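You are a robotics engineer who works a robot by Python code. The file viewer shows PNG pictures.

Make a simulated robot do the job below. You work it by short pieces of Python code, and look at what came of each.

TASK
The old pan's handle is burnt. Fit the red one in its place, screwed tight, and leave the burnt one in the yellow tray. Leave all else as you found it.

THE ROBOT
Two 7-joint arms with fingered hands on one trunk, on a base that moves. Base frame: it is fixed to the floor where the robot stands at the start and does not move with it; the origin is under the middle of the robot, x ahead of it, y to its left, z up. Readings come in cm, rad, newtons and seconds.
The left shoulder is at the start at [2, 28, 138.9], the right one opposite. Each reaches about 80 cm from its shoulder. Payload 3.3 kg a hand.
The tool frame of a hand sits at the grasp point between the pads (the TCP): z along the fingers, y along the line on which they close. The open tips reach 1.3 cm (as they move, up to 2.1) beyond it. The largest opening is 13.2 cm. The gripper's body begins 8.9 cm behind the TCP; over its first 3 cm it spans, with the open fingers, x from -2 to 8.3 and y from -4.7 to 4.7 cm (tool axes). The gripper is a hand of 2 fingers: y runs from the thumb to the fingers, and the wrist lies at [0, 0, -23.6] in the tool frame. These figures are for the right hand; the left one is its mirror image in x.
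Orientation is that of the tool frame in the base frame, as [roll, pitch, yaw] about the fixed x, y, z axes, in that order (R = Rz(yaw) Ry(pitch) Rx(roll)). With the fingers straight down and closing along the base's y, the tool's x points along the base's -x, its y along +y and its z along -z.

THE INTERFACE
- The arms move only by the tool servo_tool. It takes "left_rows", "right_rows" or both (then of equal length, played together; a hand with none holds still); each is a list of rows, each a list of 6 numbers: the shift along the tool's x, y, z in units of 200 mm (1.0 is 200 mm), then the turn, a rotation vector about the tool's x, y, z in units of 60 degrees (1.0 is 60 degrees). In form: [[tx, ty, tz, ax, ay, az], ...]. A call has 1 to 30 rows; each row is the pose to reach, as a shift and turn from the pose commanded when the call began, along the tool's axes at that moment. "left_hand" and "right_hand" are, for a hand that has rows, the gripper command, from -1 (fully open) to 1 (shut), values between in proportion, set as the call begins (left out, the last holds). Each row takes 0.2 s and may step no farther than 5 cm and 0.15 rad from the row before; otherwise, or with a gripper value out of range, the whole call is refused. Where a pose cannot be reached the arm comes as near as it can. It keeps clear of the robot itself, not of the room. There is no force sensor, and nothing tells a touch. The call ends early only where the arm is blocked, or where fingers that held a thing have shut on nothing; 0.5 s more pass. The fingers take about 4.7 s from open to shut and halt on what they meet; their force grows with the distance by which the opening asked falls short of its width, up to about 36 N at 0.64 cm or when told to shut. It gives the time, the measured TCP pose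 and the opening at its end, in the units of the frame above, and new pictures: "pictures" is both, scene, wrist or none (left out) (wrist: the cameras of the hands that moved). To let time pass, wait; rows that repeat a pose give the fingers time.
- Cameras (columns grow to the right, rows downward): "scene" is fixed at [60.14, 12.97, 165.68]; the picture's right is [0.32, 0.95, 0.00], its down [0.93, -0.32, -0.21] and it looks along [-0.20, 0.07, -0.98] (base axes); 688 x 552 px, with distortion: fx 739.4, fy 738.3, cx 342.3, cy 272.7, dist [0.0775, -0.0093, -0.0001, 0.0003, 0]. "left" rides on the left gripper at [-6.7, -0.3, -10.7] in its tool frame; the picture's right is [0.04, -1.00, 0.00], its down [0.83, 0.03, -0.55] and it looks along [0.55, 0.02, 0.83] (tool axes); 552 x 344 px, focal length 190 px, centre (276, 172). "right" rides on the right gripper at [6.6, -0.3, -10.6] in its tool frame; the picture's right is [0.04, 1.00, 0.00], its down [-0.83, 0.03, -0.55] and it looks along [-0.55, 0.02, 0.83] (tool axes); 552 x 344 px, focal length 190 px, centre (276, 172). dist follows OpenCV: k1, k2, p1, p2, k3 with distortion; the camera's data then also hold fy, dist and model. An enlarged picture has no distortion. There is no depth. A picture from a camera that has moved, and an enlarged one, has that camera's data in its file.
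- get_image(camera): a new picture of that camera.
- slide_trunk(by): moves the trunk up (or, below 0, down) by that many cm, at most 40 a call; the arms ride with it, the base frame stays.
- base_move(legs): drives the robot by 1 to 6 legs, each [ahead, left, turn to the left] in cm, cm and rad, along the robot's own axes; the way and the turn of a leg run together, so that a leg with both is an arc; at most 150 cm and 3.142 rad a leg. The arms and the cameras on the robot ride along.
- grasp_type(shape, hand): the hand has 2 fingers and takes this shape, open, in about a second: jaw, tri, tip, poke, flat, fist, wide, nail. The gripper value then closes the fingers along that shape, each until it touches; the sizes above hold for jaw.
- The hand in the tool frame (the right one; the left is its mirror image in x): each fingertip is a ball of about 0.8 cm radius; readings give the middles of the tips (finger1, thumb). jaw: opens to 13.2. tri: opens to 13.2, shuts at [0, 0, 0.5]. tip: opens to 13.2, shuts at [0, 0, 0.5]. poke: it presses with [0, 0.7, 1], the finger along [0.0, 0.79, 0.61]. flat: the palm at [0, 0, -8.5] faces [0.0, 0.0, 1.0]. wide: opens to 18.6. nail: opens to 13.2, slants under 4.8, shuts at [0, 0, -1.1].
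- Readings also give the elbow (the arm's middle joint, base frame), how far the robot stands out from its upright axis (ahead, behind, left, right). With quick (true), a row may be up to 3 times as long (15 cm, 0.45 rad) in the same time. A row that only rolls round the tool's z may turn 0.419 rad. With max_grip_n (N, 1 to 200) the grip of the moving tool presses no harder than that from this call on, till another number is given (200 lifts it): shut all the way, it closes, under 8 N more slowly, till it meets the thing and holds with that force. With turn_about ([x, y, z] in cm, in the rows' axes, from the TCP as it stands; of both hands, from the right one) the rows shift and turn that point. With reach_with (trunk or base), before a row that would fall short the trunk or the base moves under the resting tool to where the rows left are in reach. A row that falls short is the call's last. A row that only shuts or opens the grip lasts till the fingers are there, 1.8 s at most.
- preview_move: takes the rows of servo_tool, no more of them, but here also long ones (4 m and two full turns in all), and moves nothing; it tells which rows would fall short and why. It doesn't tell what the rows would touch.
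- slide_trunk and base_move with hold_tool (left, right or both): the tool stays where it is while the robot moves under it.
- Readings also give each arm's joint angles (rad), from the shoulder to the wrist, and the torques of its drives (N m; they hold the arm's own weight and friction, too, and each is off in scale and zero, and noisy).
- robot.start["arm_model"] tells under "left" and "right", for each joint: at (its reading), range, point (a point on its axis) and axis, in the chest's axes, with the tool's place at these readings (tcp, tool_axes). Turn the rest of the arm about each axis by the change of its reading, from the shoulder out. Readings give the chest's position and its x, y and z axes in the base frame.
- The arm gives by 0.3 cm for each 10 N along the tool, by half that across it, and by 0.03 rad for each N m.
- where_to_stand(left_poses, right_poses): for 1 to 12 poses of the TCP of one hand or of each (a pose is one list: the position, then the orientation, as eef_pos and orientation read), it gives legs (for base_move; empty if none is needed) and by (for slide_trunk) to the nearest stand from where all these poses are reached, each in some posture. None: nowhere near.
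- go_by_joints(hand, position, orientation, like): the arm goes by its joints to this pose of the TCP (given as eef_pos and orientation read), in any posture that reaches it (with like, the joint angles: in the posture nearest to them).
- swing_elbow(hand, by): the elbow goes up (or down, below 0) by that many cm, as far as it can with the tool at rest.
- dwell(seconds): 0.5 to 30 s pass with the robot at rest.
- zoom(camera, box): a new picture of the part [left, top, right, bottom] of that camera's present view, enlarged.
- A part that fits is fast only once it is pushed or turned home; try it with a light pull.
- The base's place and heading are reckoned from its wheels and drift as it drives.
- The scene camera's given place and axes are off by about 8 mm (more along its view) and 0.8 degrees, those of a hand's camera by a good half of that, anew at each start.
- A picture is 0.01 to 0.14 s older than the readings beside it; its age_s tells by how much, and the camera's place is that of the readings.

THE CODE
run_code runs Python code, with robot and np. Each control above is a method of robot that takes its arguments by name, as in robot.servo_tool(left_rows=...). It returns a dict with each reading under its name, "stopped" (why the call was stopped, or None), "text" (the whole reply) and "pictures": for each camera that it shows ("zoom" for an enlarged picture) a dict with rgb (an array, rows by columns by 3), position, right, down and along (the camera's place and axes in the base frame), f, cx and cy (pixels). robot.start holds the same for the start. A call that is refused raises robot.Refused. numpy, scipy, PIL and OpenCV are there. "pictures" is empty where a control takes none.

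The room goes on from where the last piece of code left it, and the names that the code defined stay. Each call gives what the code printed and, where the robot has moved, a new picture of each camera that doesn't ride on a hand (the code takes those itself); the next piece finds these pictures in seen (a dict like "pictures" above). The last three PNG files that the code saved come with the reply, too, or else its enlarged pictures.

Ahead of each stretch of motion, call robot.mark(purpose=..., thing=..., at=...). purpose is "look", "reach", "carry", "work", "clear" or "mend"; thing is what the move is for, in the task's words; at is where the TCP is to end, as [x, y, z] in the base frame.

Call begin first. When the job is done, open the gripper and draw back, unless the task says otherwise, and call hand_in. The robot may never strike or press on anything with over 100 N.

Request:
begin()

```text
The code runs in /workdir/runs/start0.
time: 0.0
left_eef_pos: [37.71, 36.56, 96.87]
left_orientation: [3.141, 0.002, 3.142]
left_finger_gap: 13.18
left_shape: jaw
left_fingertips: [[-0.04, 7.4, 0.47], [-0.04, -7.57, 0.45]]
left_joint angles: [0.274, 0.065, 0.223, 1.738, 0.0, -2.014, 1.339]
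left_joint torques: [8.41, 2.29, -0.23, 4.27, 0.0, 0.06, -0.05]
left_elbow: [12.51, 30.52, 111.69]
right_eef_pos: [28.42, 0.65, 101.39]
right_orientation: [3.139, 0.001, -3.141]
right_finger_gap: 13.17
right_shape: jaw
right_fingertips: [[0.0, 7.45, 0.48], [-0.08, -7.37, 0.54]]
right_joint angles: [1.435, -0.204, -1.698, 1.532, -1.463, -0.134, 1.737]
right_joint torques: [12.39, -1.46, 3.65, 1.46, -0.12, 0.05, -0.12]
right_elbow: [29.58, -19.24, 134.81]
trunk travel left (down, up): [-67.0, 9.1]
robot x, y, heading: [0.4, -0.18, -0.005]
stands out: [46.8, 28.0, 44.9, 34.0]
chest position: [0.57, 0.26, 138.75]
chest axes: [[1.0, 0.0, -0.0046], [0.0, 1.0, -0.0014], [0.0046, 0.0014, 1.0]]
at 0 s; pictures: scene
```

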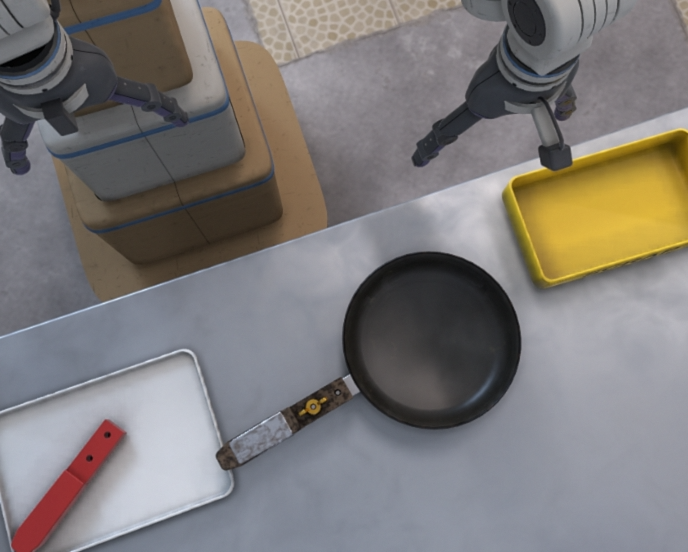

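```python
print(robot.start.keys())
print(robot.start['arm_model'])
from PIL import Image
def save(p,name):
    Image.fromarray(np.asarray(p['rgb']).astype(np.uint8)).save(name)
z=robot.zoom(camera='scene',box=[200,350,380,494]); save(z['pictures']['zoom'],'z1.png'); z1=z['pictures']['zoom']
print({k:v for k,v in z1.items() if k!='rgb'}, z1['rgb'].shape)
z=robot.zoom(camera='scene',box=[0,400,190,552]); save(z['pictures']['zoom'],'z2.png'); z2=z['pictures']['zoom']
z=robot.zoom(camera='scene',box=[275,360,375,440]); save(z['pictures']['zoom'],'z3.png'); z3=z['pictures']['zoom']
```

```text
dict_keys(['stopped', 'text', 'time', 'left_eef_pos', 'left_orientation', 'left_finger_gap', 'left_shape', 'left_fingertips', 'left_joint angles', 'left_joint torques', 'left_elbow', 'right_eef_pos', 'right_orientation', 'right_finger_gap', 'right_shape', 'right_fingertips', 'right_joint angles', 'right_joint torques', 'right_elbow', 'trunk travel left (down, up)', 'robot x, y, heading', 'stands out', 'chest position', 'chest axes', 'pictures', 'arm_model'])
{'left': {'at': [0.27402, 0.06388, 0.22358, 1.73835, 0.00052, -2.01463, 1.33797], 'range': [[-1.15192, 2.96706], [-0.40143, 2.56563], [-2.56563, 2.56563], [0.03491, 2.51327], [-1.46608, 1.46608], [-2.00713, 2.00713], [-3.00197, 3.00197]], 'point': [[1.54, 21.22, 0.13], [1.54, 27.83, 0.13], [3.93, 28.4, -8.25], [12.14, 30.35, -27.02], [30.68, 34.73, -20.91], [36.87, 36.2, -17.82], [36.92, 36.22, -23.32]], 'axis': [[0.0, -1.0, -0.0014], [0.9618, -0.0004, 0.2737], [-0.2732, -0.0651, 0.9598], [0.2303, -0.9731, -0.0005], [-0.4252, -0.1011, 0.8994], [0.2308, -0.973, -0.0002], [-0.0082, -0.0022, 1.0]], 'slides': [False, False, False, False, False, False, False], 'tcp': [37.07, 36.25, -41.45], 'tool_axes': [[-1.0, 0.0, -0.0082], [0.0, 1.0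, 0.0022], [0.0082, 0.0022, -1.0]]}, 'right': {'at': [1.43449, -0.20351, -1.69838, 1.53222, -1.46328, -0.13509, 1.73695], 'range': [[-1.15192, 2.96706], [-0.40143, 2.56563], [-2.56563, 2.56563], [0.03491, 2.51327], [-1.46608, 1.46608], [-2.00713, 2.00713], [-3.00197, 3.00197]], 'point': [[1.54, -21.61, 0.07], [1.54, -28.22, 0.06], [10.02, -26.45, -1.08], [29.2, -19.57, -3.99], [28.45, 0.27, -6.39], [27.56, 0.15, -13.41], [27.61, 0.17, -18.91]], 'axis': [[0.0, -1.0, -0.0014], [-0.1326, 0.0014, -0.9912], [0.9707, 0.2023, -0.1296], [0.106, 0.1232, 0.9867], [0.9783, 0.1646, -0.1257], [-0.1655, 0.9862, 0.0033], [0.0084, 0.0047, -1.0]], 'slides': [False, False, False, False, False, False, False], 'tcp': [27.76, 0.26, -37.05], 'tool_axes': [[-1.0, -0.0001, -0.0084], [-0.0002, 1.0, 0.0047], [0.0084, 0.0047, -1.0]]}}
{'position': array([ 60.14,  12.97, 165.68]), 'right': array([0.3237, 0.9461, 0.    ]), 'down': array([ 0.9252, -0.3166, -0.2095]), 'along': array([-0.1982,  0.0678, -0.9778]), 'f': 2833.7, 'cx': 543.5, 'cy': -295.7, 'age_s': 0.129} (548, 688, 3)
at 0 s; pictures: z1.png, z2.png, z3.png
```

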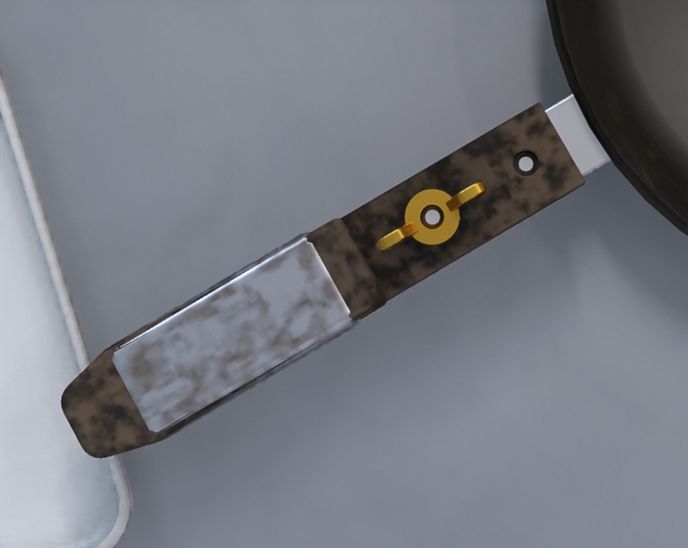

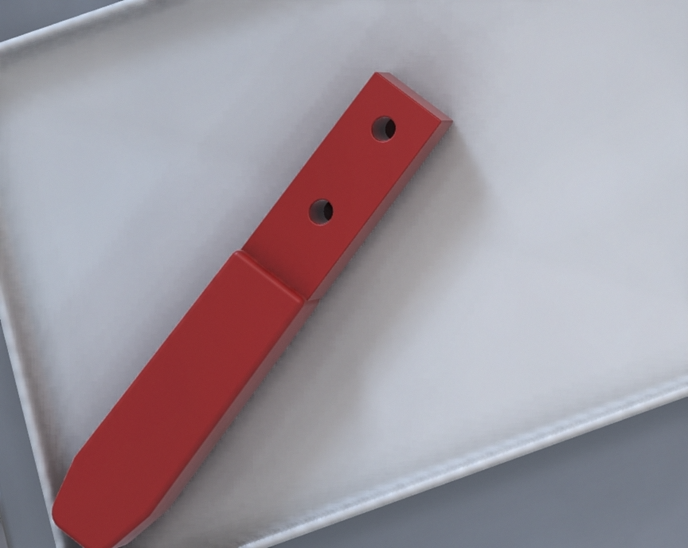

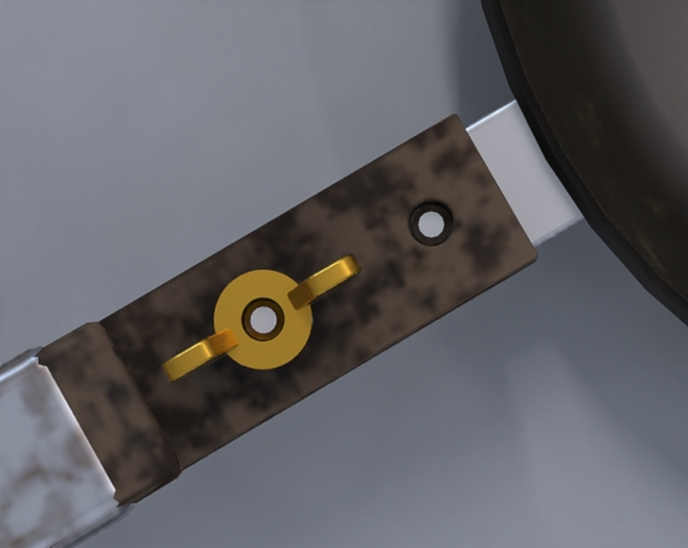

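```python
L0=robot.get_image(camera='left')['pictures']['left']; R0=robot.get_image(camera='right')['pictures']['right']; S0=robot.get_image(camera='scene')['pictures']['scene']
for p in (L0,R0,S0): print({k:v for k,v in p.items() if k!='rgb'})
def saveup(p,name,s=2):
    im=Image.fromarray(np.asarray(p['rgb']).astype(np.uint8)); im.resize((im.width*s,im.height*s),Image.LANCZOS).save(name)
saveup(L0,'l.png'); saveup(R0,'r.png'); saveup(S0,'s.png')
```

```text
{'position': array([ 44.38,  36.27, 107.49]), 'right': array([-0.0398, -0.9992,  0.0012]), 'down': array([-0.8328,  0.0338,  0.5525]), 'along': array([-0.5521,  0.021 , -0.8335]), 'f': 190.2, 'cx': 276.0, 'cy': 172.0, 'age_s': 0.042}
{'position': array([ 21.86,   0.24, 111.89]), 'right': array([-0.0425,  0.9991,  0.0016]), 'down': array([0.832 , 0.0345, 0.5536]), 'along': array([ 0.5531,  0.0249, -0.8327]), 'f': 190.2, 'cx': 276.0, 'cy': 172.0, 'age_s': 0.051}
{'position': array([ 60.14,  12.97, 165.68]), 'right': array([0.3237, 0.9461, 0.    ]), 'down': array([ 0.9252, -0.3166, -0.2095]), 'along': array([-0.1982,  0.0678, -0.9778]), 'f': 739.4, 'cx': 342.3, 'cy': 272.7, 'fy': 738.3, 'dist': array([ 0.0775, -0.0093, -0.0001,  0.0003,  0.    ]), 'model': 'radial', 'age_s': 0.129}
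at 0 s; pictures: l.png, r.png, s.png
```

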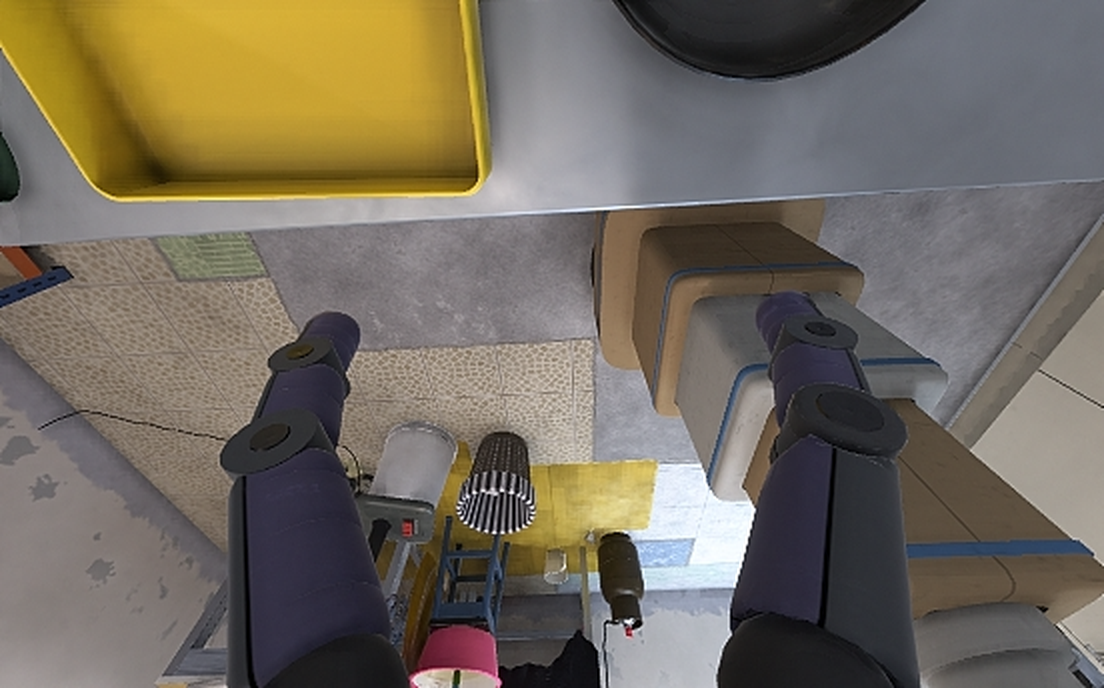

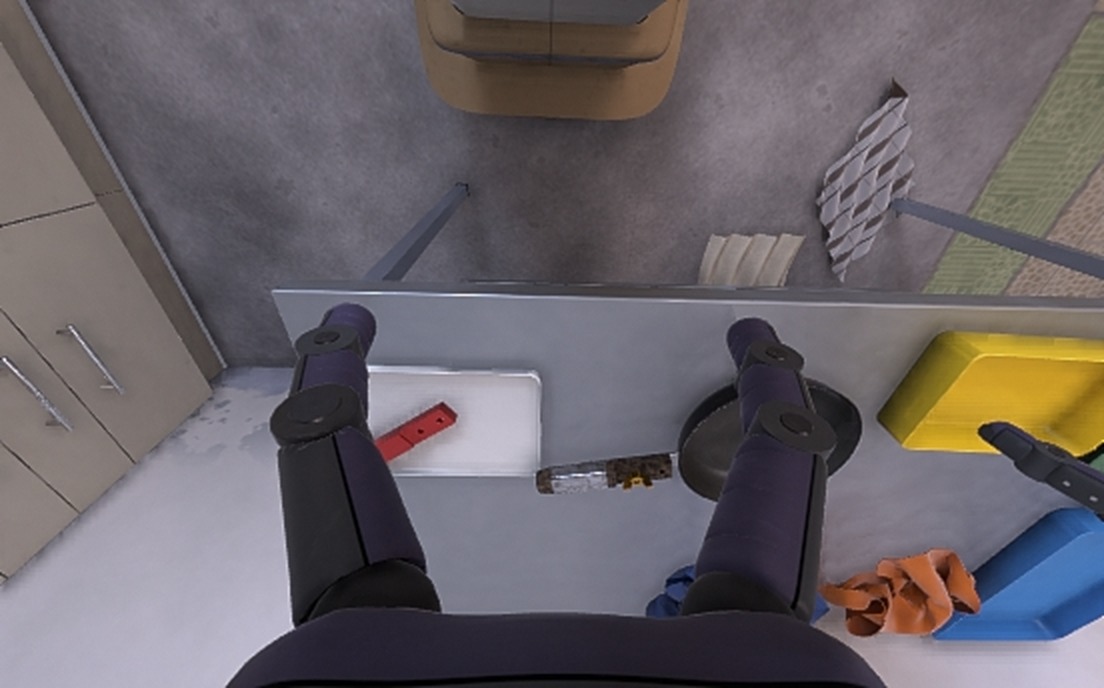

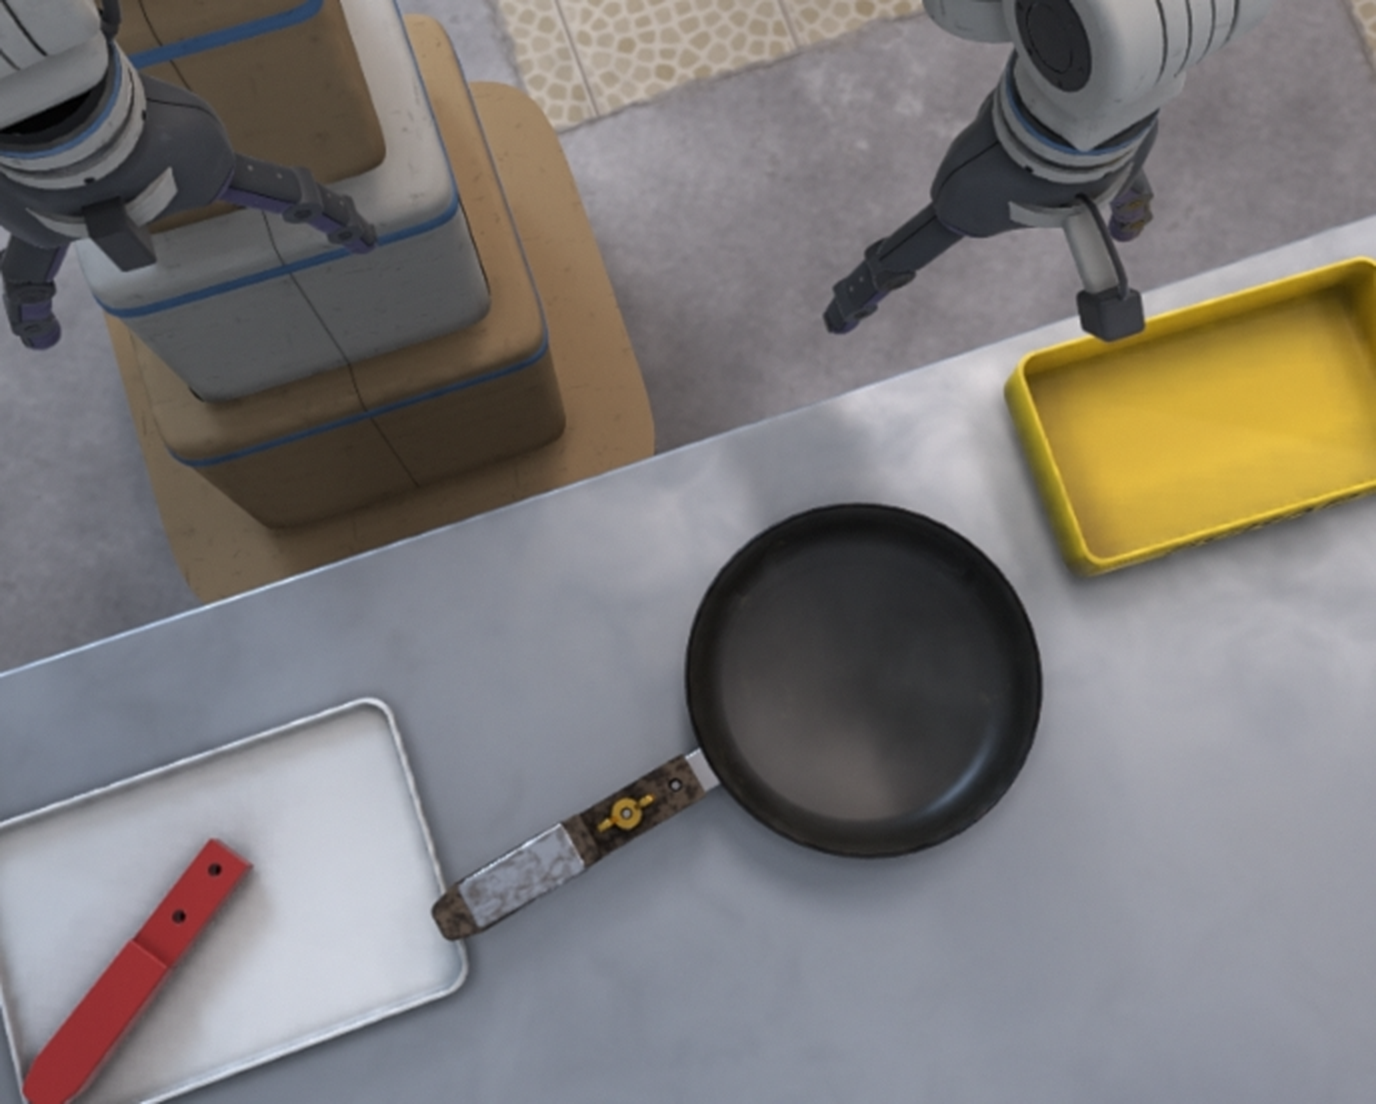

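```python
def zoom(cam,box,name=None):
    p=robot.zoom(camera=cam,box=[int(b) for b in box])['pictures']['zoom']
    if name: save(p,name)
    return p
ra=zoom('right',[260,210,352,267],'a.png'); rb=zoom('right',[180,180,280,242],'b.png'); rc=zoom('right',[330,160,500,266],'c.png')
for p in (ra,rb,rc): print({k:v for k,v in p.items() if k!='rgb'},p['rgb'].shape)
```

```text
{'position': array([ 21.86,   0.24, 111.89]), 'right': array([-0.0425,  0.9991,  0.0016]), 'down': array([0.832 , 0.0345, 0.5536]), 'along': array([ 0.5531,  0.0249, -0.8327]), 'f': 1141.2, 'cx': 96.0, 'cy': -227.0, 'age_s': 0.051} (344, 552, 3)
{'position': array([ 21.86,   0.24, 111.89]), 'right': array([-0.0425,  0.9991,  0.0016]), 'down': array([0.832 , 0.0345, 0.5536]), 'along': array([ 0.5531,  0.0249, -0.8327]), 'f': 1049.9, 'cx': 529.9, 'cy': -43.3, 'age_s': 0.051} (344, 552, 3)
{'position': array([ 21.86,   0.24, 111.89]), 'right': array([-0.0425,  0.9991,  0.0016]), 'down': array([0.832 , 0.0345, 0.5536]), 'along': array([ 0.5531,  0.0249, -0.8327]), 'f': 617.2, 'cx': -175.1, 'cy': 38.9, 'age_s': 0.051} (344, 552, 3)
at 0 s; pictures: a.png, b.png, c.png
```

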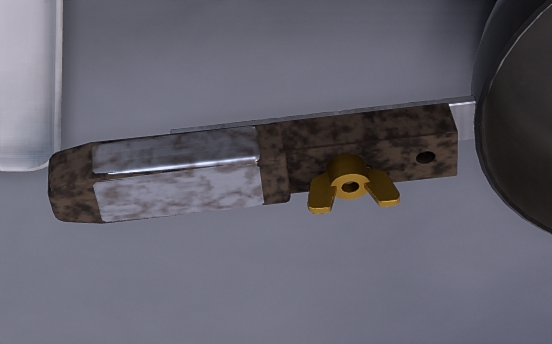

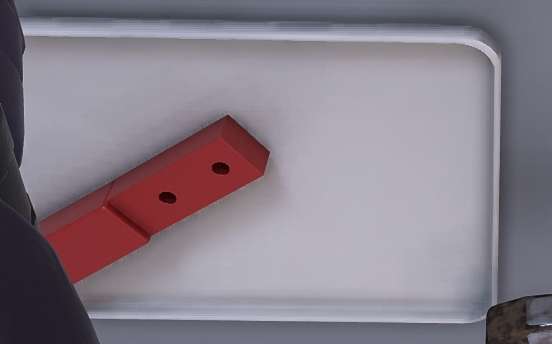

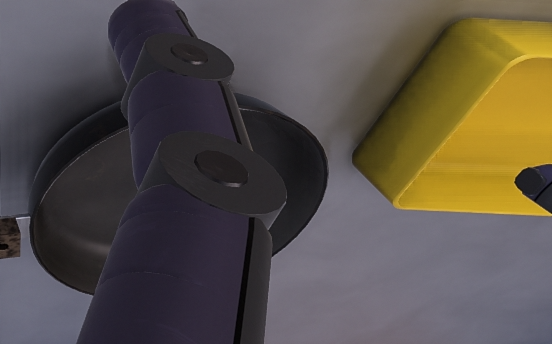

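```python
import cv2
from scipy.spatial.transform import Rotation as Rot
np.set_printoptions(precision=3,suppress=True,linewidth=150)
def ray(p,u,v):
    if 'dist' in p and p.get('dist') is not None:
        K=np.array([[p['f'],0,p['cx']],[0,p.get('fy',p['f']),p['cy']],[0,0,1]])
        x,y=cv2.undistortPoints(np.array([[[u,v]]],float),K,np.array(p['dist'],float))[0,0]
    else:
        x=(u-p['cx'])/p['f']; y=(v-p['cy'])/p['f']
    d=x*np.array(p['right'])+y*np.array(p['down'])+np.array(p['along'])
    return np.array(p['position'],float), d/np.linalg.norm(d)
def tri(*obs):
    A=np.zeros((3,3));b=np.zeros(3);rs=[ray(*o) for o in obs]
    for o,d in rs:
        M=np.eye(3)-np.outer(d,d);A+=M;b+=M@o
    X=np.linalg.solve(A,b)
    return X,[round(float(np.linalg.norm(np.cross(X-o,d))),2) for o,d in rs]
def onz(p,u,v,z):
    o,d=ray(p,u,v); return o+d*(z-o[2])/d[2]
def proj(p,X):
    d=np.array(X)-p['position']; z=d@p['along']
    return np.array([p['cx']+p['f']*(d@p['right'])/z,p['cy']+p['f']*(d@p['down'])/z])
print('nut top hole',tri((z3,263,319),(ra,350,186)))
print('pin hole',tri((z3,431,223),(ra,425.5,157)))
print('wing R',tri((z3,352,265),(ra,391,203)))
print('wing L',tri((z3,172,371),(ra,317,210)))
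print('corner far',tri((z3,537,259),(ra,457,175)))
print('corner near',tri((z3,457,114),(ra,457,133)))
print('red h1',tri((z2,383.5,128),(rb,220.5,168.5)))
print('red h2',tri((z2,320.5,211),(rb,167.5,197.5)))
print('red c1',tri((z2,376,72),(rb,218,133)))
print('red c2',tri((z2,443,121),(rb,264,176)))
print('red c1 bottom',tri((z2,386,73),(rb,228,115)))
print('red c2 bottom',tri((z2,453,122),(rb,269,152)))
print('tray corner',tri((S0,189,351),(rb,492,44)))
print('yellow corner',tri((S0,545,284),(rc,397,207)))
print('yellow corner near',tri((S0,511,180),(rc,517,57),(L0,238,95)))
```

```text
nut top hole (array([56.695, 10.915, 85.837]), [0.04, 0.04])
pin hole (array([56.115, 13.811, 84.929]), [0.01, 0.01])
wing R (array([56.447, 12.337, 86.651]), [0.12, 0.12])
wing L (array([56.989,  9.497, 86.687]), [0.16, 0.16])
corner far (array([57.174, 15.212, 84.869]), [0.0, 0.0])
corner near (array([54.665, 14.695, 84.981]), [0.06, 0.06])
red h1 (array([ 52.094, -10.963,  82.237]), [0.39, 0.39])
red h2 (array([ 53.861, -13.357,  82.192]), [0.44, 0.44])
red c1 (array([ 50.381, -10.852,  82.036]), [0.34, 0.34])
red c2 (array([52.459, -9.257, 82.207]), [0.34, 0.34])
red c1 bottom (array([ 50.394, -10.787,  81.014]), [0.41, 0.41])
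red c2 bottom (array([52.463, -9.335, 80.869]), [0.34, 0.34])
tray corner (array([46.021, -0.331, 81.502]), [0.26, 0.26])
yellow corner (array([52.184, 39.645, 84.005]), [0.04, 0.04])
yellow corner near (array([39.847, 40.612, 83.667]), [0.41, 0.66, 0.34])
at 0 s; pictures: none, as the robot has not moved
```

```python
a=zoom('scene',[395,90,495,180],'a.png'); b=zoom('right',[470,195,552,265],'b.png'); c=zoom('scene',[100,60,200,140],'c.png')
D=[np.pi,0,np.pi]
def P(p,yaw=0): return list(p)+[np.pi,0,np.pi+yaw]
for kw in [dict(left_poses=[P([56.7,10.9,87])]),dict(right_poses=[P([56.7,10.9,87])]),
  dict(left_poses=[P([56.7,10.9,87]),P([58,4,85],-1.37),P([46,47,83],-1.57)],right_poses=[P([58,4,85],-1.37),P([57,-18,82],-0.93)]),
  dict(left_poses=[P([56.7,10.9,87])],right_poses=[P([58,4,85],-1.37),P([57,-18,82],-0.93),P([46,47,83],-1.57)]),
  dict(right_poses=[P([56.7,10.9,87])],left_poses=[P([58,4,85],-1.37),P([57,-18,82],-0.93),P([46,47,83],-1.57)]),
  dict(right_poses=[P([46,47,83],-1.57)])]:
    r=robot.where_to_stand(**kw); print(r['text'])
```

```text
legs: [[15.0, -7.5, 0.0]]
by: -10.0
legs: [[22.5, 15.0, 0.0]]
by: -10.0
legs: None
by: None
legs: None
by: None
legs: None
by: None
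legs: [[22.5, 52.5, 0.0]]
by: 0.0
at 0 s; pictures: scene, a.png, b.png, c.png
```

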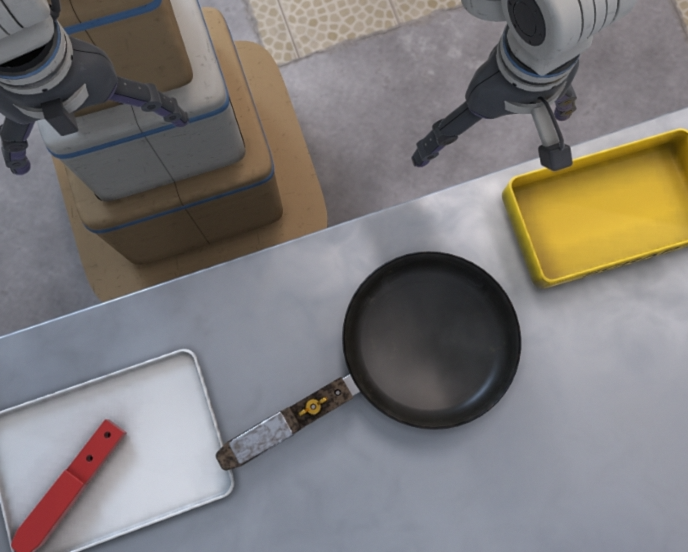

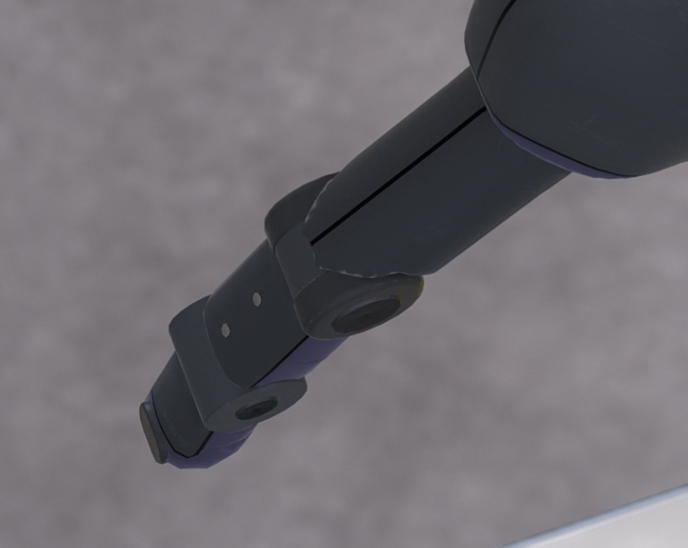

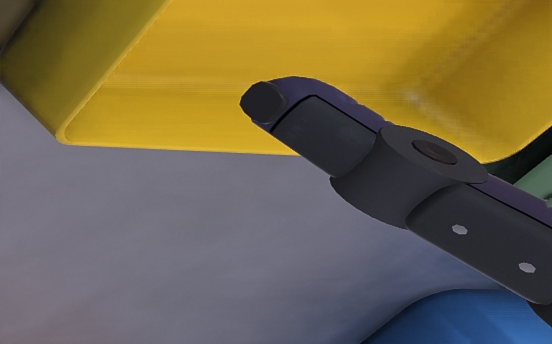

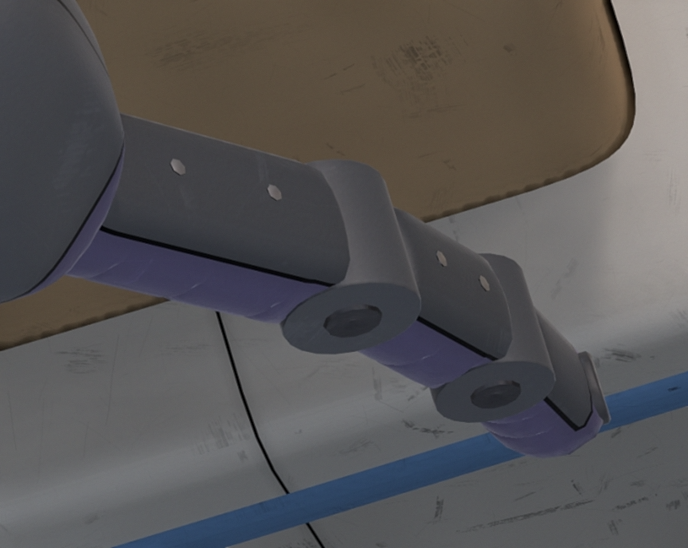

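```python
print('leg foot R',onz(R0,463/2,188/2,0),'leg foot L',onz(R0,900/2,206/2,0))
for z in (79.5,80,80.5):
  print(z,'edge',onz(R0,275/2,291/2,z),onz(R0,552/2,296/2,z),onz(R0,1000/2,305/2,z),onz(S0,0,338,z),onz(S0,325,228,z),onz(S0,686,109,z),onz(L0,276,106.5,z))
for z in (20,25,30): print('base front',onz(R0,552/2,118/2,z),onz(R0,420/2,10/2,z),onz(R0,687/2,5/2,z),onz(S0,327,220,z),onz(S0,97,298,z))
print('col1',tri((S0,416/2,486/2),(R0,551/2,66/2),(L0,770/2,224/2)))
print('col1 top',tri((S0,368/2,412/2),(L0,772/2,268/2)))
print('col2 top',tri((S0,290/2,268/2),(R0,551/2,20/2)))
a=zoom('right',[170,0,420,156],'a.png')
AM=robot.start['arm_model']
def fk(side,q):
    m=AM[side]; R=np.eye(3); t=np.zeros(3); pts=[]
    for i in range(7):
        p=np.array(m['point'][i]); ax=np.array(m['axis'][i]); ax=ax/np.linalg.norm(ax)
        pts.append(R@p+t)
        Ri=Rot.from_rotvec(ax*(q[i]-m['at'][i])).as_matrix()
        t=R@(p-Ri@p)+t; R=R@Ri
    return R@np.array(m['tcp'])+t, R@np.array(m['tool_axes']).T, np.array(pts)
print(fk('left',AM['left']['at']))
print(fk('left',[0]*7)); print(fk('right',[0]*7))
```

```text
leg foot R [ 45.275 -23.297   0.   ] leg foot L [ 44.886 100.673   0.   ]
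79.5 edge [ 38.504 -24.912  79.5  ] [37.942  0.977 79.5  ] [37.105 43.959 79.5  ] [ 37.198 -20.855  79.5  ] [36.765 18.759 79.5  ] [36.86  65.474 79.5  ] [37.127 36.526 79.5  ]
80 edge [ 38.247 -24.524  80.   ] [37.693  0.966 80.   ] [36.869 43.284 80.   ] [ 37.331 -20.659  80.   ] [36.901 18.726 80.   ] [36.995 65.169 80.   ] [37.256 36.521 80.   ]
80.5 edge [ 37.99  -24.136  80.5  ] [37.445  0.955 80.5  ] [36.634 42.609 80.5  ] [ 37.464 -20.462  80.5  ] [37.037 18.692 80.5  ] [37.13  64.865 80.5  ] [37.386 36.517 80.5  ]
base front [26.511  0.588 20.   ] [ 10.53  -24.282  20.   ] [ 7.757 24.416 20.   ] [19.152 23.685 20.   ] [ 19.72  -24.647  20.   ]
base front [26.258  0.569 25.   ] [ 11.147 -22.948  25.   ] [ 8.524 23.1   25.   ] [20.558 23.317 25.   ] [ 21.108 -23.356  25.   ]
base front [26.005  0.55  30.   ] [ 11.763 -21.614  30.   ] [ 9.292 21.785 30.   ] [21.965 22.949 30.   ] [ 22.495 -22.065  30.   ]
col1 (array([21.275, -0.133, 39.532]), [1.38, 2.63, 2.55])
col1 top (array([17.275, -0.194, 46.54 ]), [0.64, 0.64])
col2 top (array([17.541,  0.707, 77.562]), [0.69, 0.69])
(array([ 37.07,  36.25, -41.45]), array([[-1.   ,  0.   ,  0.008],
       [ 0.   ,  1.   ,  0.002],
       [-0.008,  0.002, -1.   ]]), array([[  1.54,  21.22,   0.13],
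       [  1.54,  27.83,   0.13],
       [  3.93,  28.4 ,  -8.25],
       [ 12.14,  30.35, -27.02],
       [ 30.68,  34.73, -20.91],
       [ 36.87,  36.2 , -17.82],
       [ 36.92,  36.22, -23.32]]))
(array([  1.799,  27.943, -79.495]), array([[-0.   ,  1.   ,  0.003],
       [ 1.   , -0.   ,  0.001],
       [ 0.001,  0.003, -1.   ]]), array([[  1.54 ,  21.22 ,   0.13 ],
       [  1.537,  27.83 ,   0.13 ],
       [  1.571,  27.843,  -8.602],
       [  4.465,  27.868, -28.977],
       [  1.701,  27.891, -48.792],
       [  1.723,  27.903, -55.865],
       [  1.748,  27.918, -61.365]]))
(array([  1.801, -28.108, -79.578]), array([[ 0.   ,  1.   ,  0.003],
       [ 1.   , -0.   ,  0.002],
       [ 0.002,  0.003, -1.   ]]), array([[  1.54 , -21.61 ,   0.07 ],
       [  1.539, -28.22 ,   0.061],
       [  1.56 , -28.205,  -8.677],
       [  4.462, -28.187, -29.055],
       [  1.692, -28.157, -48.86 ],
       [  1.723, -28.152, -55.938],
       [  1.738, -28.138, -61.438]]))
at 0 s; pictures: a.png
```

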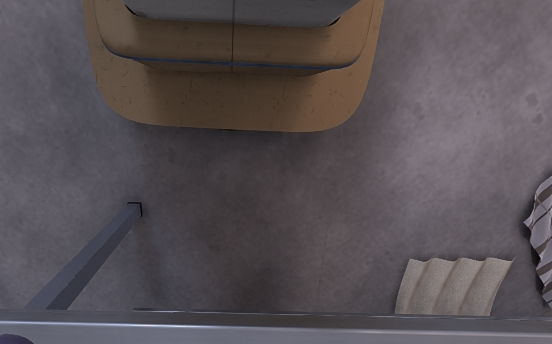

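```python
from scipy.optimize import least_squares
ez=np.array([0,0,1.])
def uvec(deg): return np.array([np.cos(np.radians(deg)),np.sin(np.radians(deg)),0])
def Rright(deg,tilt):
    u=uvec(deg);t=np.radians(tilt); z=np.sin(t)*u-np.cos(t)*ez; x=np.cos(t)*u+np.sin(t)*ez
    return np.column_stack([x,np.cross(z,x),z])
def Rleft(camdeg):
    x=-uvec(camdeg); z=-ez
    return np.column_stack([x,np.cross(z,x),z])
def pose(p,R): return [float(v) for v in p]+[float(v) for v in Rot.from_matrix(R).as_euler('xyz')]
def ik(side,p,R,chest,q0,w=0.02):
    rg=np.array(AM[side]['range']); q0=np.clip(q0,rg[:,0]+1e-3,rg[:,1]-1e-3)
    def f(q):
        pp,RR,_=fk(side,q)
        return np.r_[pp+chest-p,30*Rot.from_matrix(RR@R.T).as_rotvec(),w*(q-q0)]
    s=least_squares(f,q0,bounds=(rg[:,0],rg[:,1])); return s.x,np.linalg.norm(s.fun[:6]),fk(side,s.x)[2][3]+chest
N=np.array([56.7,10.9,86.3]); U=uvec(101.3)
G=N-4.8*U; G[2]=84.3
Ured=np.array([52.094-53.861,-10.963+13.357,0]); ared=np.degrees(np.arctan2(Ured[1],Ured[0])); print(ared)
Gred=np.array([53.86,-13.36,81.6])-4.8*uvec(ared)
for tilt in (45,55):
    print(robot.where_to_stand(left_poses=[pose(N,Rleft(a)) for a in (10,100,190)],right_poses=[pose(G,Rright(101.3,tilt)),pose(Gred,Rright(ared,tilt))])['text'])
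    print(robot.where_to_stand(right_poses=[pose([46,49,82],Rright(90,tilt))])['text'])
ql=np.array(robot.start['left_joint angles']);qr=np.array(robot.start['right_joint angles'])
for dz in (-10,-18):
  for y0 in (0,6):
    ch=np.array([15.5,y0,138.75+dz]); print('chest',ch)
    for a in (10,100,190): print(' L',a,*ik('left',N,Rleft(a),ch,ql))
    print(' R',*ik('right',G,Rright(101.3,50),ch,qr)); print(' Rred',*ik('right',Gred,Rright(ared,50),ch,qr))
  for y0 in (24,28,32):
    ch=np.array([15.5,y0,138.75+dz]); print(' tray',y0,*ik('right',np.array([46,49,82]),Rright(90,50),ch,qr))
a=zoom('left',[0,0,200,160],'a.png');b=zoom('right',[400,130,552,330],'b.png')
```

```text
126.4308581201623
legs: [[22.5, 0.0, 0.0]]
by: -30.0
legs: [[22.5, 30.0, 0.0]]
by: -20.0
legs: [[22.5, 0.0, 0.0]]
by: -30.0
legs: [[15.0, 22.5, 0.0]]
by: -40.0
chest [ 15.5    0.   128.75]
 L 10 [ 0.479 -0.174 -0.431  1.357  0.192 -1.869  2.021] 2.8734978107056154e-05 [ 32.534  21.671 104.841]
 L 100 [ 0.607 -0.146 -0.73   1.198  1.032 -1.92   3.002] 6.635470458541819e-05 [ 35.117  21.756 106.694]
 L 190 [ 0.545 -0.315  0.057  1.199 -1.029 -1.92  -0.277] 3.3653734620866245e-05 [ 33.913  18.978 106.68 ]
 R [ 1.109 -0.174 -2.02   0.362 -0.433  0.869  2.364] 0.00042096267109329203 [ 41.823 -20.631 115.227]
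 Rred [ 1.08   0.121 -2.488  0.202  0.     1.486  2.271] 2.787297171674505 [ 41.714 -29.986 113.178]
chest [ 15.5    6.   128.75]
 L 10 [ 0.551 -0.285 -0.523  1.178  0.253 -1.799  2.085] 3.611820914654541e-05 [ 33.635  24.315 106.745]
 L 100 [ 0.662 -0.352 -0.687  0.954  1.065 -1.782  3.002] 5.425080613746164e-05 [ 35.265  22.14  109.205]
 L 190 [ 0.638 -0.339 -0.14   1.006 -0.957 -1.792 -0.132] 4.043171858843587e-05 [ 35.634  23.801 108.641]
 R [ 1.114  0.015 -1.76   0.507 -0.742  0.756  2.022] 0.00018992376816539568 [ 43.028 -19.839 115.572]
 Rred [ 1.083  0.22  -2.505  0.202  0.     1.538  2.192] 3.308209824337079 [ 41.463 -26.899 113.384]
 tray 24 [ 0.86  -0.401 -1.746  0.625 -0.39   0.097  2.408] 0.7947162629179877 [ 36.265   9.758 111.742]
 tray 28 [ 0.74  -0.251 -1.374  0.787 -0.584 -0.089  2.072] 3.6166284442997285e-05 [ 36.07    9.737 108.936]
 tray 32 [ 0.712 -0.082 -1.35   1.018 -0.615 -0.145  2.097] 2.088071221794412e-05 [ 36.402   8.959 107.49 ]
chest [ 15.5    0.   120.75]
 L 10 [ 0.556 -0.224 -0.339  1.44   0.001 -2.007  2.148] 2.6907151359587784 [34.261 20.484 98.4  ]
 L 100 [ 0.761 -0.184 -0.7    1.118  0.993 -2.007  3.002] 4.3412450937802705 [ 38.195  20.749 101.952]
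 L 190 [ 0.557 -0.224 -0.339  1.44   0.001 -2.007 -0.993] 2.68317342465584 [34.27  20.473 98.41 ]
 R [ 1.177 -0.003 -1.376  0.691 -1.03   0.412  1.994] 7.037435815786896e-05 [ 44.175 -25.334 110.243]
 Rred [ 1.272  0.141 -2.486  0.342 -0.249  1.567  2.125] 0.0005656103264308007 [ 44.204 -30.57  110.184]
chest [ 15.5    6.   120.75]
 L 10 [ 0.62  -0.326 -0.418  1.322  0.001 -2.007  2.269] 0.9526303573702465 [ 35.033  23.434 100.287]
 L 100 [ 0.849 -0.346 -0.787  0.924  1.12  -2.007  3.002] 2.405070478528237 [ 38.469  22.104 104.777]
 L 190 [ 0.621 -0.327 -0.418  1.321  0.001 -2.007 -0.872] 0.9425507900994836 [ 35.038  23.423 100.296]
 R [ 1.138  0.183 -1.289  0.858 -1.111  0.375  1.944] 3.266070793224259e-05 [ 43.852 -24.837 109.384]
 Rred [ 1.204  0.229 -2.513  0.202 -0.     1.699  2.257] 0.2990803072549653 [ 43.087 -27.174 108.428]
 tray 24 [ 0.857 -0.31  -1.321  0.939 -0.694 -0.241  2.263] 2.0545735125899743e-05 [ 37.892   7.316 103.828]
 tray 28 [ 0.829 -0.151 -1.301  1.166 -0.736 -0.291  2.307] 1.5576523520437285e-05 [ 38.53    6.883 102.263]
 tray 32 [ 0.808 -0.009 -1.282  1.341 -0.771 -0.308  2.34 ] 1.8617762708363014e-05 [ 38.697   6.799 101.365]
at 0 s; pictures: scene, a.png, b.png
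```

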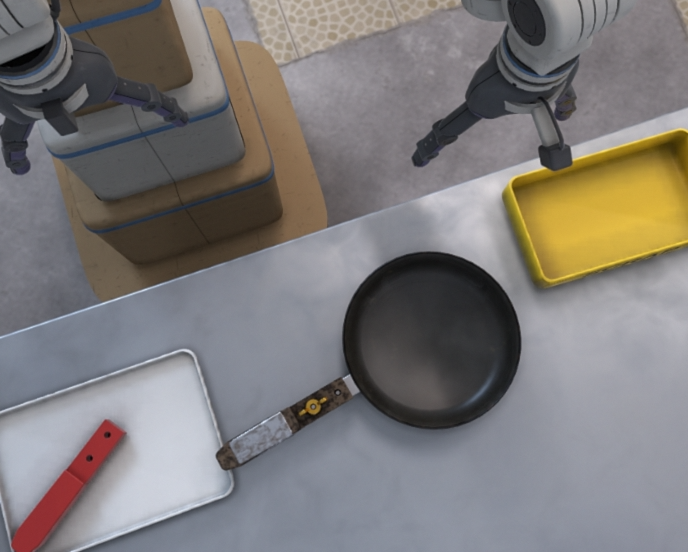

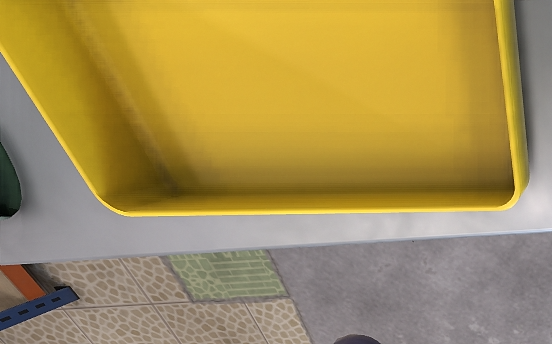

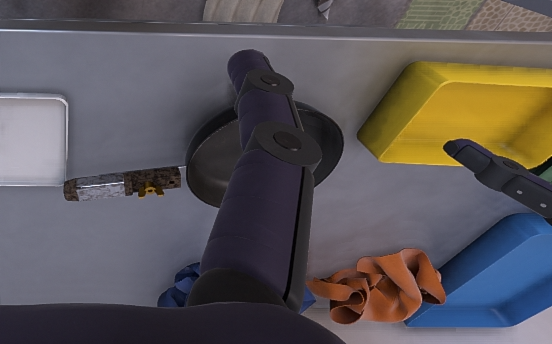

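```python
def ikm(side,p,R,chest,q0s,mask=np.array([1,1,1,1,1,1,0])):
    rg=np.array(AM[side]['range']); best=None
    for q0 in q0s:
        def f(q):
            pp,RR,_=fk(side,q)
            m=np.minimum(q-rg[:,0],rg[:,1]-q); m[3]-=0.3
            return np.r_[3*(pp+chest-p),90*Rot.from_matrix(RR@R.T).as_rotvec(),mask*np.maximum(0,0.45-m)**2*3]
        s=least_squares(f,np.clip(q0,rg[:,0]+1e-3,rg[:,1]-1e-3),bounds=(rg[:,0],rg[:,1]),max_nfev=60)
        if best is None or s.cost<best.cost: best=s
    return best.x,round(np.linalg.norm(best.fun[:6])/3,2),fk(side,best.x)[2][3]+chest
G=N-6.3*U; G[2]=84.3; Gred=np.array([53.86,-13.36,81.6])-6.3*uvec(ared)
import time
t0=time.time()
for dz in (-10,-16,-22):
    ch=np.array([18.5,4,138.75+dz]); print('chest',ch)
    print(' L',*ikm('left',N,Rleft(-80),ch,[ql,np.array([1.2,0,1.0,1.3,1.0,-1.5,0]),np.array([1.2,0,-1.0,1.3,-1.0,-1.5,0])]))
    print(' R',*ikm('right',G,Rright(101.3,56),ch,[qr])); print(' Rred',*ikm('right',Gred,Rright(ared,56),ch,[qr]))
    ch[1]=26; print(' tray',*ikm('right',np.array([46,48,82]),Rright(90,56),ch,[qr]))
print(time.time()-t0)
print('yellow rim',onz(L0,243,92,84),onz(L0,50,96,84),onz(L0,242,0,84),onz(S0,503,190,84),onz(S0,543,287,84),onz(S0,682,129,84),onz(S0,687,243,84))
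a=zoom('scene',[30,0,330,300],'a.png');b=zoom('left',[280,80,552,300],'b.png'); c=zoom('right',[200,0,350,90],'c.png')
```

```text
chest [ 18.5    4.   128.75]
 L [ 0.445 -0.196 -0.594  1.401  0.315 -1.892  0.49 ] 0.0 [ 34.393  24.635 104.424]
 R [ 1.052  0.156 -1.71   0.758 -0.625  0.7    2.08 ] 0.0 [ 45.255 -25.939 114.061]
 Rred [ 1.046  0.236 -2.443  0.212  0.     1.592  2.173] 3.43 [ 43.879 -29.21  112.589]
 tray [ 0.73  -0.188 -1.604  0.922 -0.358  0.002  2.233] 0.0 [ 38.76    6.049 107.894]
chest [ 18.5    4.   122.75]
 L [ 0.472 -0.256 -0.457  1.494  0.002 -2.007  0.692] 1.74 [35.053 23.273 99.274]
 R [ 1.034  0.259 -1.327  0.982 -0.969  0.438  1.97 ] 0.0 [ 45.244 -28.986 108.728]
 Rred [ 1.139  0.249 -2.449  0.233  0.002  1.701  2.225] 0.95 [ 45.22  -29.625 108.915]
 tray [ 0.824 -0.104 -1.561  1.221 -0.44  -0.168  2.377] 0.0 [ 41.161   3.644 103.425]
chest [ 18.5    4.   116.75]
 L [ 0.562 -0.298 -0.432  1.447  0.001 -2.007  0.693] 6.08 [36.945 22.188 95.036]
 R [ 1.1    0.343 -1.259  1.212 -1.017  0.375  2.142] 0.0 [ 45.728 -31.443 104.801]
 Rred [ 1.409  0.343 -2.486  0.621 -0.3    1.593  2.02 ] 0.0 [ 47.345 -32.377 110.161]
 tray [ 0.931 -0.07  -1.511  1.42  -0.543 -0.273  2.545] 0.0 [43.349  2.675 99.81 ]
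0.6576895713806152
yellow rim [40.085 40.239 84.   ] [40.552 62.854 84.   ] [48.047 39.248 84.   ] [40.343 39.306 84.   ] [52.401 39.342 84.   ] [40.194 61.316 84.   ] [52.866 56.295 84.   ]
at 0 s; pictures: a.png, b.png, c.png
```

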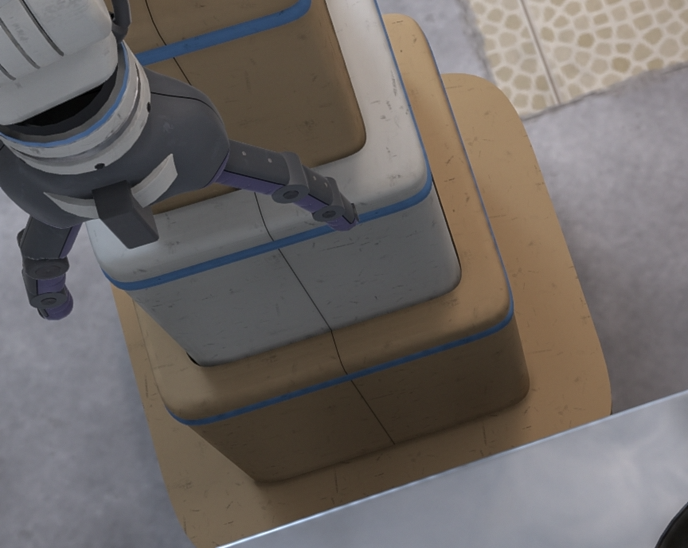

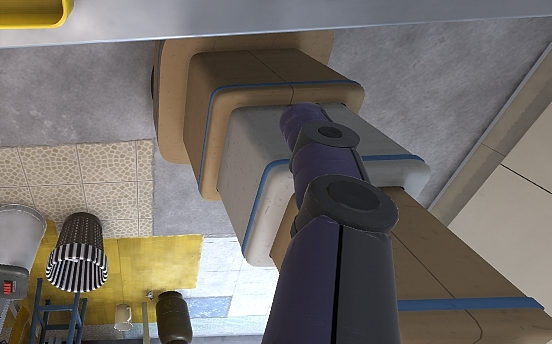

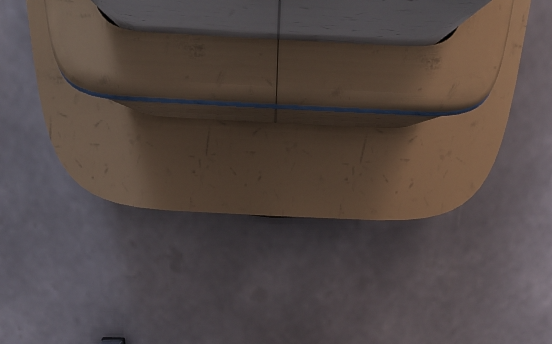

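```python
def ony(p,u,v,y):
    o,d=ray(p,u,v); return o+d*(y-o[1])/d[1]
print('c1 stripe',tri((a,348,376),(b,293,84),(c,276,107)))
print('c1 bottom',tri((a,393,443),(b,274,50),(c,275,122)))
print('c2 bottom',tri((a,331,330),(c,278,40)))
print('c3 stripe',tri((a,170,58),(b,478,303)),ony(b,478,303,0))
o,d=ray(a,276,243)
for z in (66,70,74,78):
    X=onz(a,276,243,z); print(X,proj(b,X))
for th,dd in ((56,6.3),(50,6.3),(45,6.3),(45,7.5),(40,6)):
  G=N-dd*U; G[2]=84.3; Gred=np.array([53.86,-13.36,81.6])-dd*uvec(ared)
  for x0,y0,dz in ((21,5,-10),(21,5,-13),(22.5,6,-11)):
    ch=np.array([x0,y0,138.75+dz]); print(th,dd,'chest',ch)
    if th==56: print(' L',*ikm('left',N,Rleft(-80),ch,[ql]),*ikm('left',N+3*ez,Rleft(-80),ch,[ql]))
    print(' Rred',*ikm('right',Gred,Rright(ared,th),ch,[qr]))
```

```text
c1 stripe (array([17.843, -0.035, 47.358]), [0.82, 0.55, 0.3])
c1 bottom (array([19.892, -0.295, 32.78 ]), [0.86, 1.79, 1.49])
c2 bottom (array([15.027,  0.161, 53.977]), [0.24, 0.24])
c3 stripe (array([10.813, -0.139, 90.822]), [0.68, 0.68]) [11.758  0.    90.75 ]
[11.56  -0.335 66.   ] [337.053 162.063]
[13.51   0.199 70.   ] [353.31  167.527]
[15.459  0.732 74.   ] [372.883 174.104]
[17.409  1.266 78.   ] [396.901 182.176]
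56 6.3 chest [ 21.     5.   128.75]
 L [ 0.382 -0.187 -0.636  1.496  0.251 -1.924  0.593] 0.0 [ 35.294  25.804 103.506] [ 0.38  -0.234 -0.529  1.565  0.009 -2.007  0.74 ] 0.27 [ 35.279  24.713 103.827]
 Rred [ 1.023  0.259 -2.448  0.218  0.     1.613  2.139] 1.98 [ 45.89  -28.884 112.107]
56 6.3 chest [ 21.     5.   125.75]
 L [ 0.38  -0.234 -0.529  1.565  0.009 -2.007  0.74 ] 0.27 [ 35.279  24.713 100.827] [ 0.402 -0.249 -0.52   1.573  0.001 -2.007  0.744] 2.57 [ 35.795  24.333 101.223]
 Rred [ 1.075  0.271 -2.454  0.244  0.002  1.661  2.165] 0.66 [ 46.657 -29.248 110.371]
56 6.3 chest [ 22.5    6.   127.75]
 L [ 0.361 -0.193 -0.666  1.559  0.209 -1.969  0.667] 0.01 [ 36.194  26.565 102.281] [ 0.354 -0.241 -0.569  1.6    0.002 -2.007  0.785] 1.36 [ 36.044  25.421 102.561]
 Rred [ 1.029  0.287 -2.455  0.24   0.001  1.64   2.122] 0.75 [ 47.338 -28.709 111.336]
50 6.3 chest [ 21.     5.   128.75]
 Rred [ 1.063  0.251 -2.509  0.266 -0.003  1.537  2.151] 0.38 [ 46.495 -28.797 112.956]
50 6.3 chest [ 21.     5.   125.75]
 Rred [ 1.238  0.305 -2.484  0.538 -0.373  1.432  1.863] 0.01 [ 48.589 -30.299 114.513]
50 6.3 chest [ 22.5    6.   127.75]
 Rred [ 1.189  0.323 -2.479  0.53  -0.367  1.41   1.826] 0.01 [ 49.385 -29.796 115.299]
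45 6.3 chest [ 21.     5.   128.75]
 Rred [ 1.203  0.277 -2.473  0.525 -0.43   1.319  1.811] 0.01 [ 48.376 -29.464 116.569]
45 6.3 chest [ 21.     5.   125.75]
 Rred [ 1.293  0.309 -2.37   0.628 -0.754  1.255  1.575] 0.0 [ 49.283 -30.164 116.17 ]
45 6.3 chest [ 22.5    6.   127.75]
 Rred [ 1.244  0.334 -2.351  0.628 -0.754  1.221  1.535] 0.0 [ 50.128 -29.84  116.962]
45 7.5 chest [ 21.     5.   128.75]
 Rred [ 1.173  0.277 -2.539  0.444 -0.215  1.391  1.98 ] 0.03 [ 47.908 -29.613 115.698]
45 7.5 chest [ 21.     5.   125.75]
 Rred [ 1.288  0.304 -2.448  0.583 -0.617  1.325  1.672] 0.01 [ 49.177 -30.172 115.888]
45 7.5 chest [ 22.5    6.   127.75]
 Rred [ 1.24   0.326 -2.431  0.581 -0.621  1.294  1.628] 0.01 [ 50.031 -29.778 116.691]
40 6 chest [ 21.     5.   128.75]
 Rred [ 1.252  0.302 -2.297  0.644 -0.795  1.089  1.549] 0.0 [ 48.992 -29.836 118.187]
40 6 chest [ 21.     5.   125.75]
 Rred [ 1.315  0.362 -2.163  0.744 -1.     0.991  1.436] 0.0 [ 49.331 -31.303 117.253]
40 6 chest [ 22.5    6.   127.75]
 Rred [ 1.266  0.399 -2.137  0.765 -0.981  0.945  1.413] 0.0 [ 50.1   -31.315 118.09 ]
at 0 s; pictures: none, as the robot has not moved
```

```python
def Rz(a): return Rot.from_rotvec([0,0,a]).as_matrix()
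def ikb(side,p,R,st,q0):
    x0,y0,h,dz=st; B=Rz(h); c=np.array([x0,y0,138.75+dz])
    q,e,el=ikm(side,B.T@(p-c),B.T@R,np.zeros(3),[q0]); return q,e,B@el+c
th,dd=54,6.6
G=N-dd*U; G[2]=84.3; Gred=np.array([53.86,-13.36,81.6])-dd*uvec(ared)
for st in ((19,4,0.15,-11),(19,4,0.2,-11),(19,4,0.2,-14),(18,3,0.2,-14),(18,3,0.25,-16),(19,5,0.15,-14),(16,2,0.25,-18)):
    print(st)
    print(' L',*ikb('left',N,Rleft(-80),st,ql)); print(' L+3',*ikb('left',N+3*ez,Rleft(-80),st,ql))
    print(' R',*ikb('right',G,Rright(101.3,th),st,qr));print(' Rred',*ikb('right',Gred,Rright(ared,th),st,qr))
```

```text
(19, 4, 0.15, -11)
 L [ 0.531 -0.324 -0.668  1.22   0.381 -1.847  0.382] 0.0 [ 33.499  23.321 105.716]
 L+3 [ 0.569 -0.316 -0.691  1.29   0.405 -1.948  0.383] 0.01 [ 34.306  23.612 106.252]
 R [ 0.847  0.452 -1.231  1.149 -0.881  0.308  1.963] 0.0 [ 47.231 -30.686 110.454]
 Rred [ 1.088  0.454 -2.416  0.449 -0.039  1.5    2.103] 0.02 [ 49.122 -31.154 113.462]
(19, 4, 0.2, -11)
 L [ 0.546 -0.374 -0.633  1.153  0.248 -1.81   0.454] 0.0 [ 32.854  22.788 106.453]
 L+3 [ 0.594 -0.367 -0.701  1.208  0.421 -1.913  0.343] 0.01 [ 33.766  23.012 107.154]
 R [ 0.796  0.531 -1.19   1.245 -0.855  0.273  1.996] 0.0 [ 47.892 -31.652 110.113]
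 Rred [ 1.135  0.535 -2.358  0.592 -0.355  1.412  1.823] 0.0 [ 51.098 -31.667 115.041]
(19, 4, 0.2, -14)
 L [ 0.594 -0.367 -0.701  1.208  0.421 -1.913  0.343] 0.01 [ 33.766  23.012 104.154]
 L+3 [ 0.633 -0.366 -0.703  1.271  0.403 -2.007  0.37 ] 0.01 [ 34.548  23.199 104.811]
 R [ 0.807  0.573 -1.13   1.365 -0.908  0.225  2.068] 0.0 [ 48.01  -32.792 107.847]
 Rred [ 1.231  0.563 -2.29   0.682 -0.744  1.363  1.532] 0.0 [ 52.077 -32.08  114.508]
(18, 3, 0.2, -14)
 L [ 0.615 -0.365 -0.66   1.176  0.405 -1.897  0.321] 0.0 [ 33.256  22.246 104.511]
 L+3 [ 0.656 -0.362 -0.671  1.237  0.41  -1.992  0.332] 0.01 [ 34.047  22.481 105.191]
 R [ 0.84   0.527 -1.144  1.291 -0.915  0.241  2.055] 0.0 [ 47.713 -32.41  108.056]
 Rred [ 1.231  0.535 -2.321  0.655 -0.621  1.391  1.653] 0.0 [ 51.239 -32.363 114.336]
(18, 3, 0.25, -16)
 L [ 0.669 -0.401 -0.717  1.149  0.52  -1.935  0.223] 0.38 [ 33.188  22.12  103.783]
 L+3 [ 0.706 -0.401 -0.707  1.198  0.481 -2.007  0.261] 0.52 [ 33.888  22.317 104.479]
 R [ 0.792  0.622 -1.057  1.447 -0.933  0.185  2.132] 0.0 [ 48.496 -33.752 106.214]
 Rred [ 1.265  0.639 -2.177  0.749 -0.978  1.286  1.381] 0.0 [ 52.754 -33.22  113.867]
(19, 5, 0.15, -14)
 L [ 0.579 -0.339 -0.706  1.256  0.424 -1.935  0.385] 0.0 [ 34.451  23.973 103.626]
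 L+3 [ 0.57  -0.383 -0.545  1.333  0.031 -2.007  0.651] 0.22 [ 34.384  23.115 103.943]
 R [ 0.853  0.522 -1.162  1.287 -0.941  0.266  2.027] 0.0 [ 47.12  -31.665 108.241]
 Rred [ 1.23   0.5   -2.397  0.611 -0.499  1.451  1.727] 0.0 [ 50.598 -31.155 114.052]
(16, 2, 0.25, -18)
 L [ 0.742 -0.401 -0.681  1.114  0.555 -1.96   0.158] 0.89 [ 32.542  21.538 103.164]
 L+3 [ 0.775 -0.401 -0.66   1.152  0.502 -2.007  0.201] 1.23 [ 33.124  21.728 103.824]
 R [ 0.881  0.587 -1.077  1.386 -0.964  0.217  2.16 ] 0.0 [ 47.971 -33.456 105.578]
 Rred [ 1.329  0.6   -2.253  0.724 -0.913  1.36   1.471] 0.0 [ 51.488 -33.136 113.08 ]
at 0 s; pictures: none, as the robot has not moved
```

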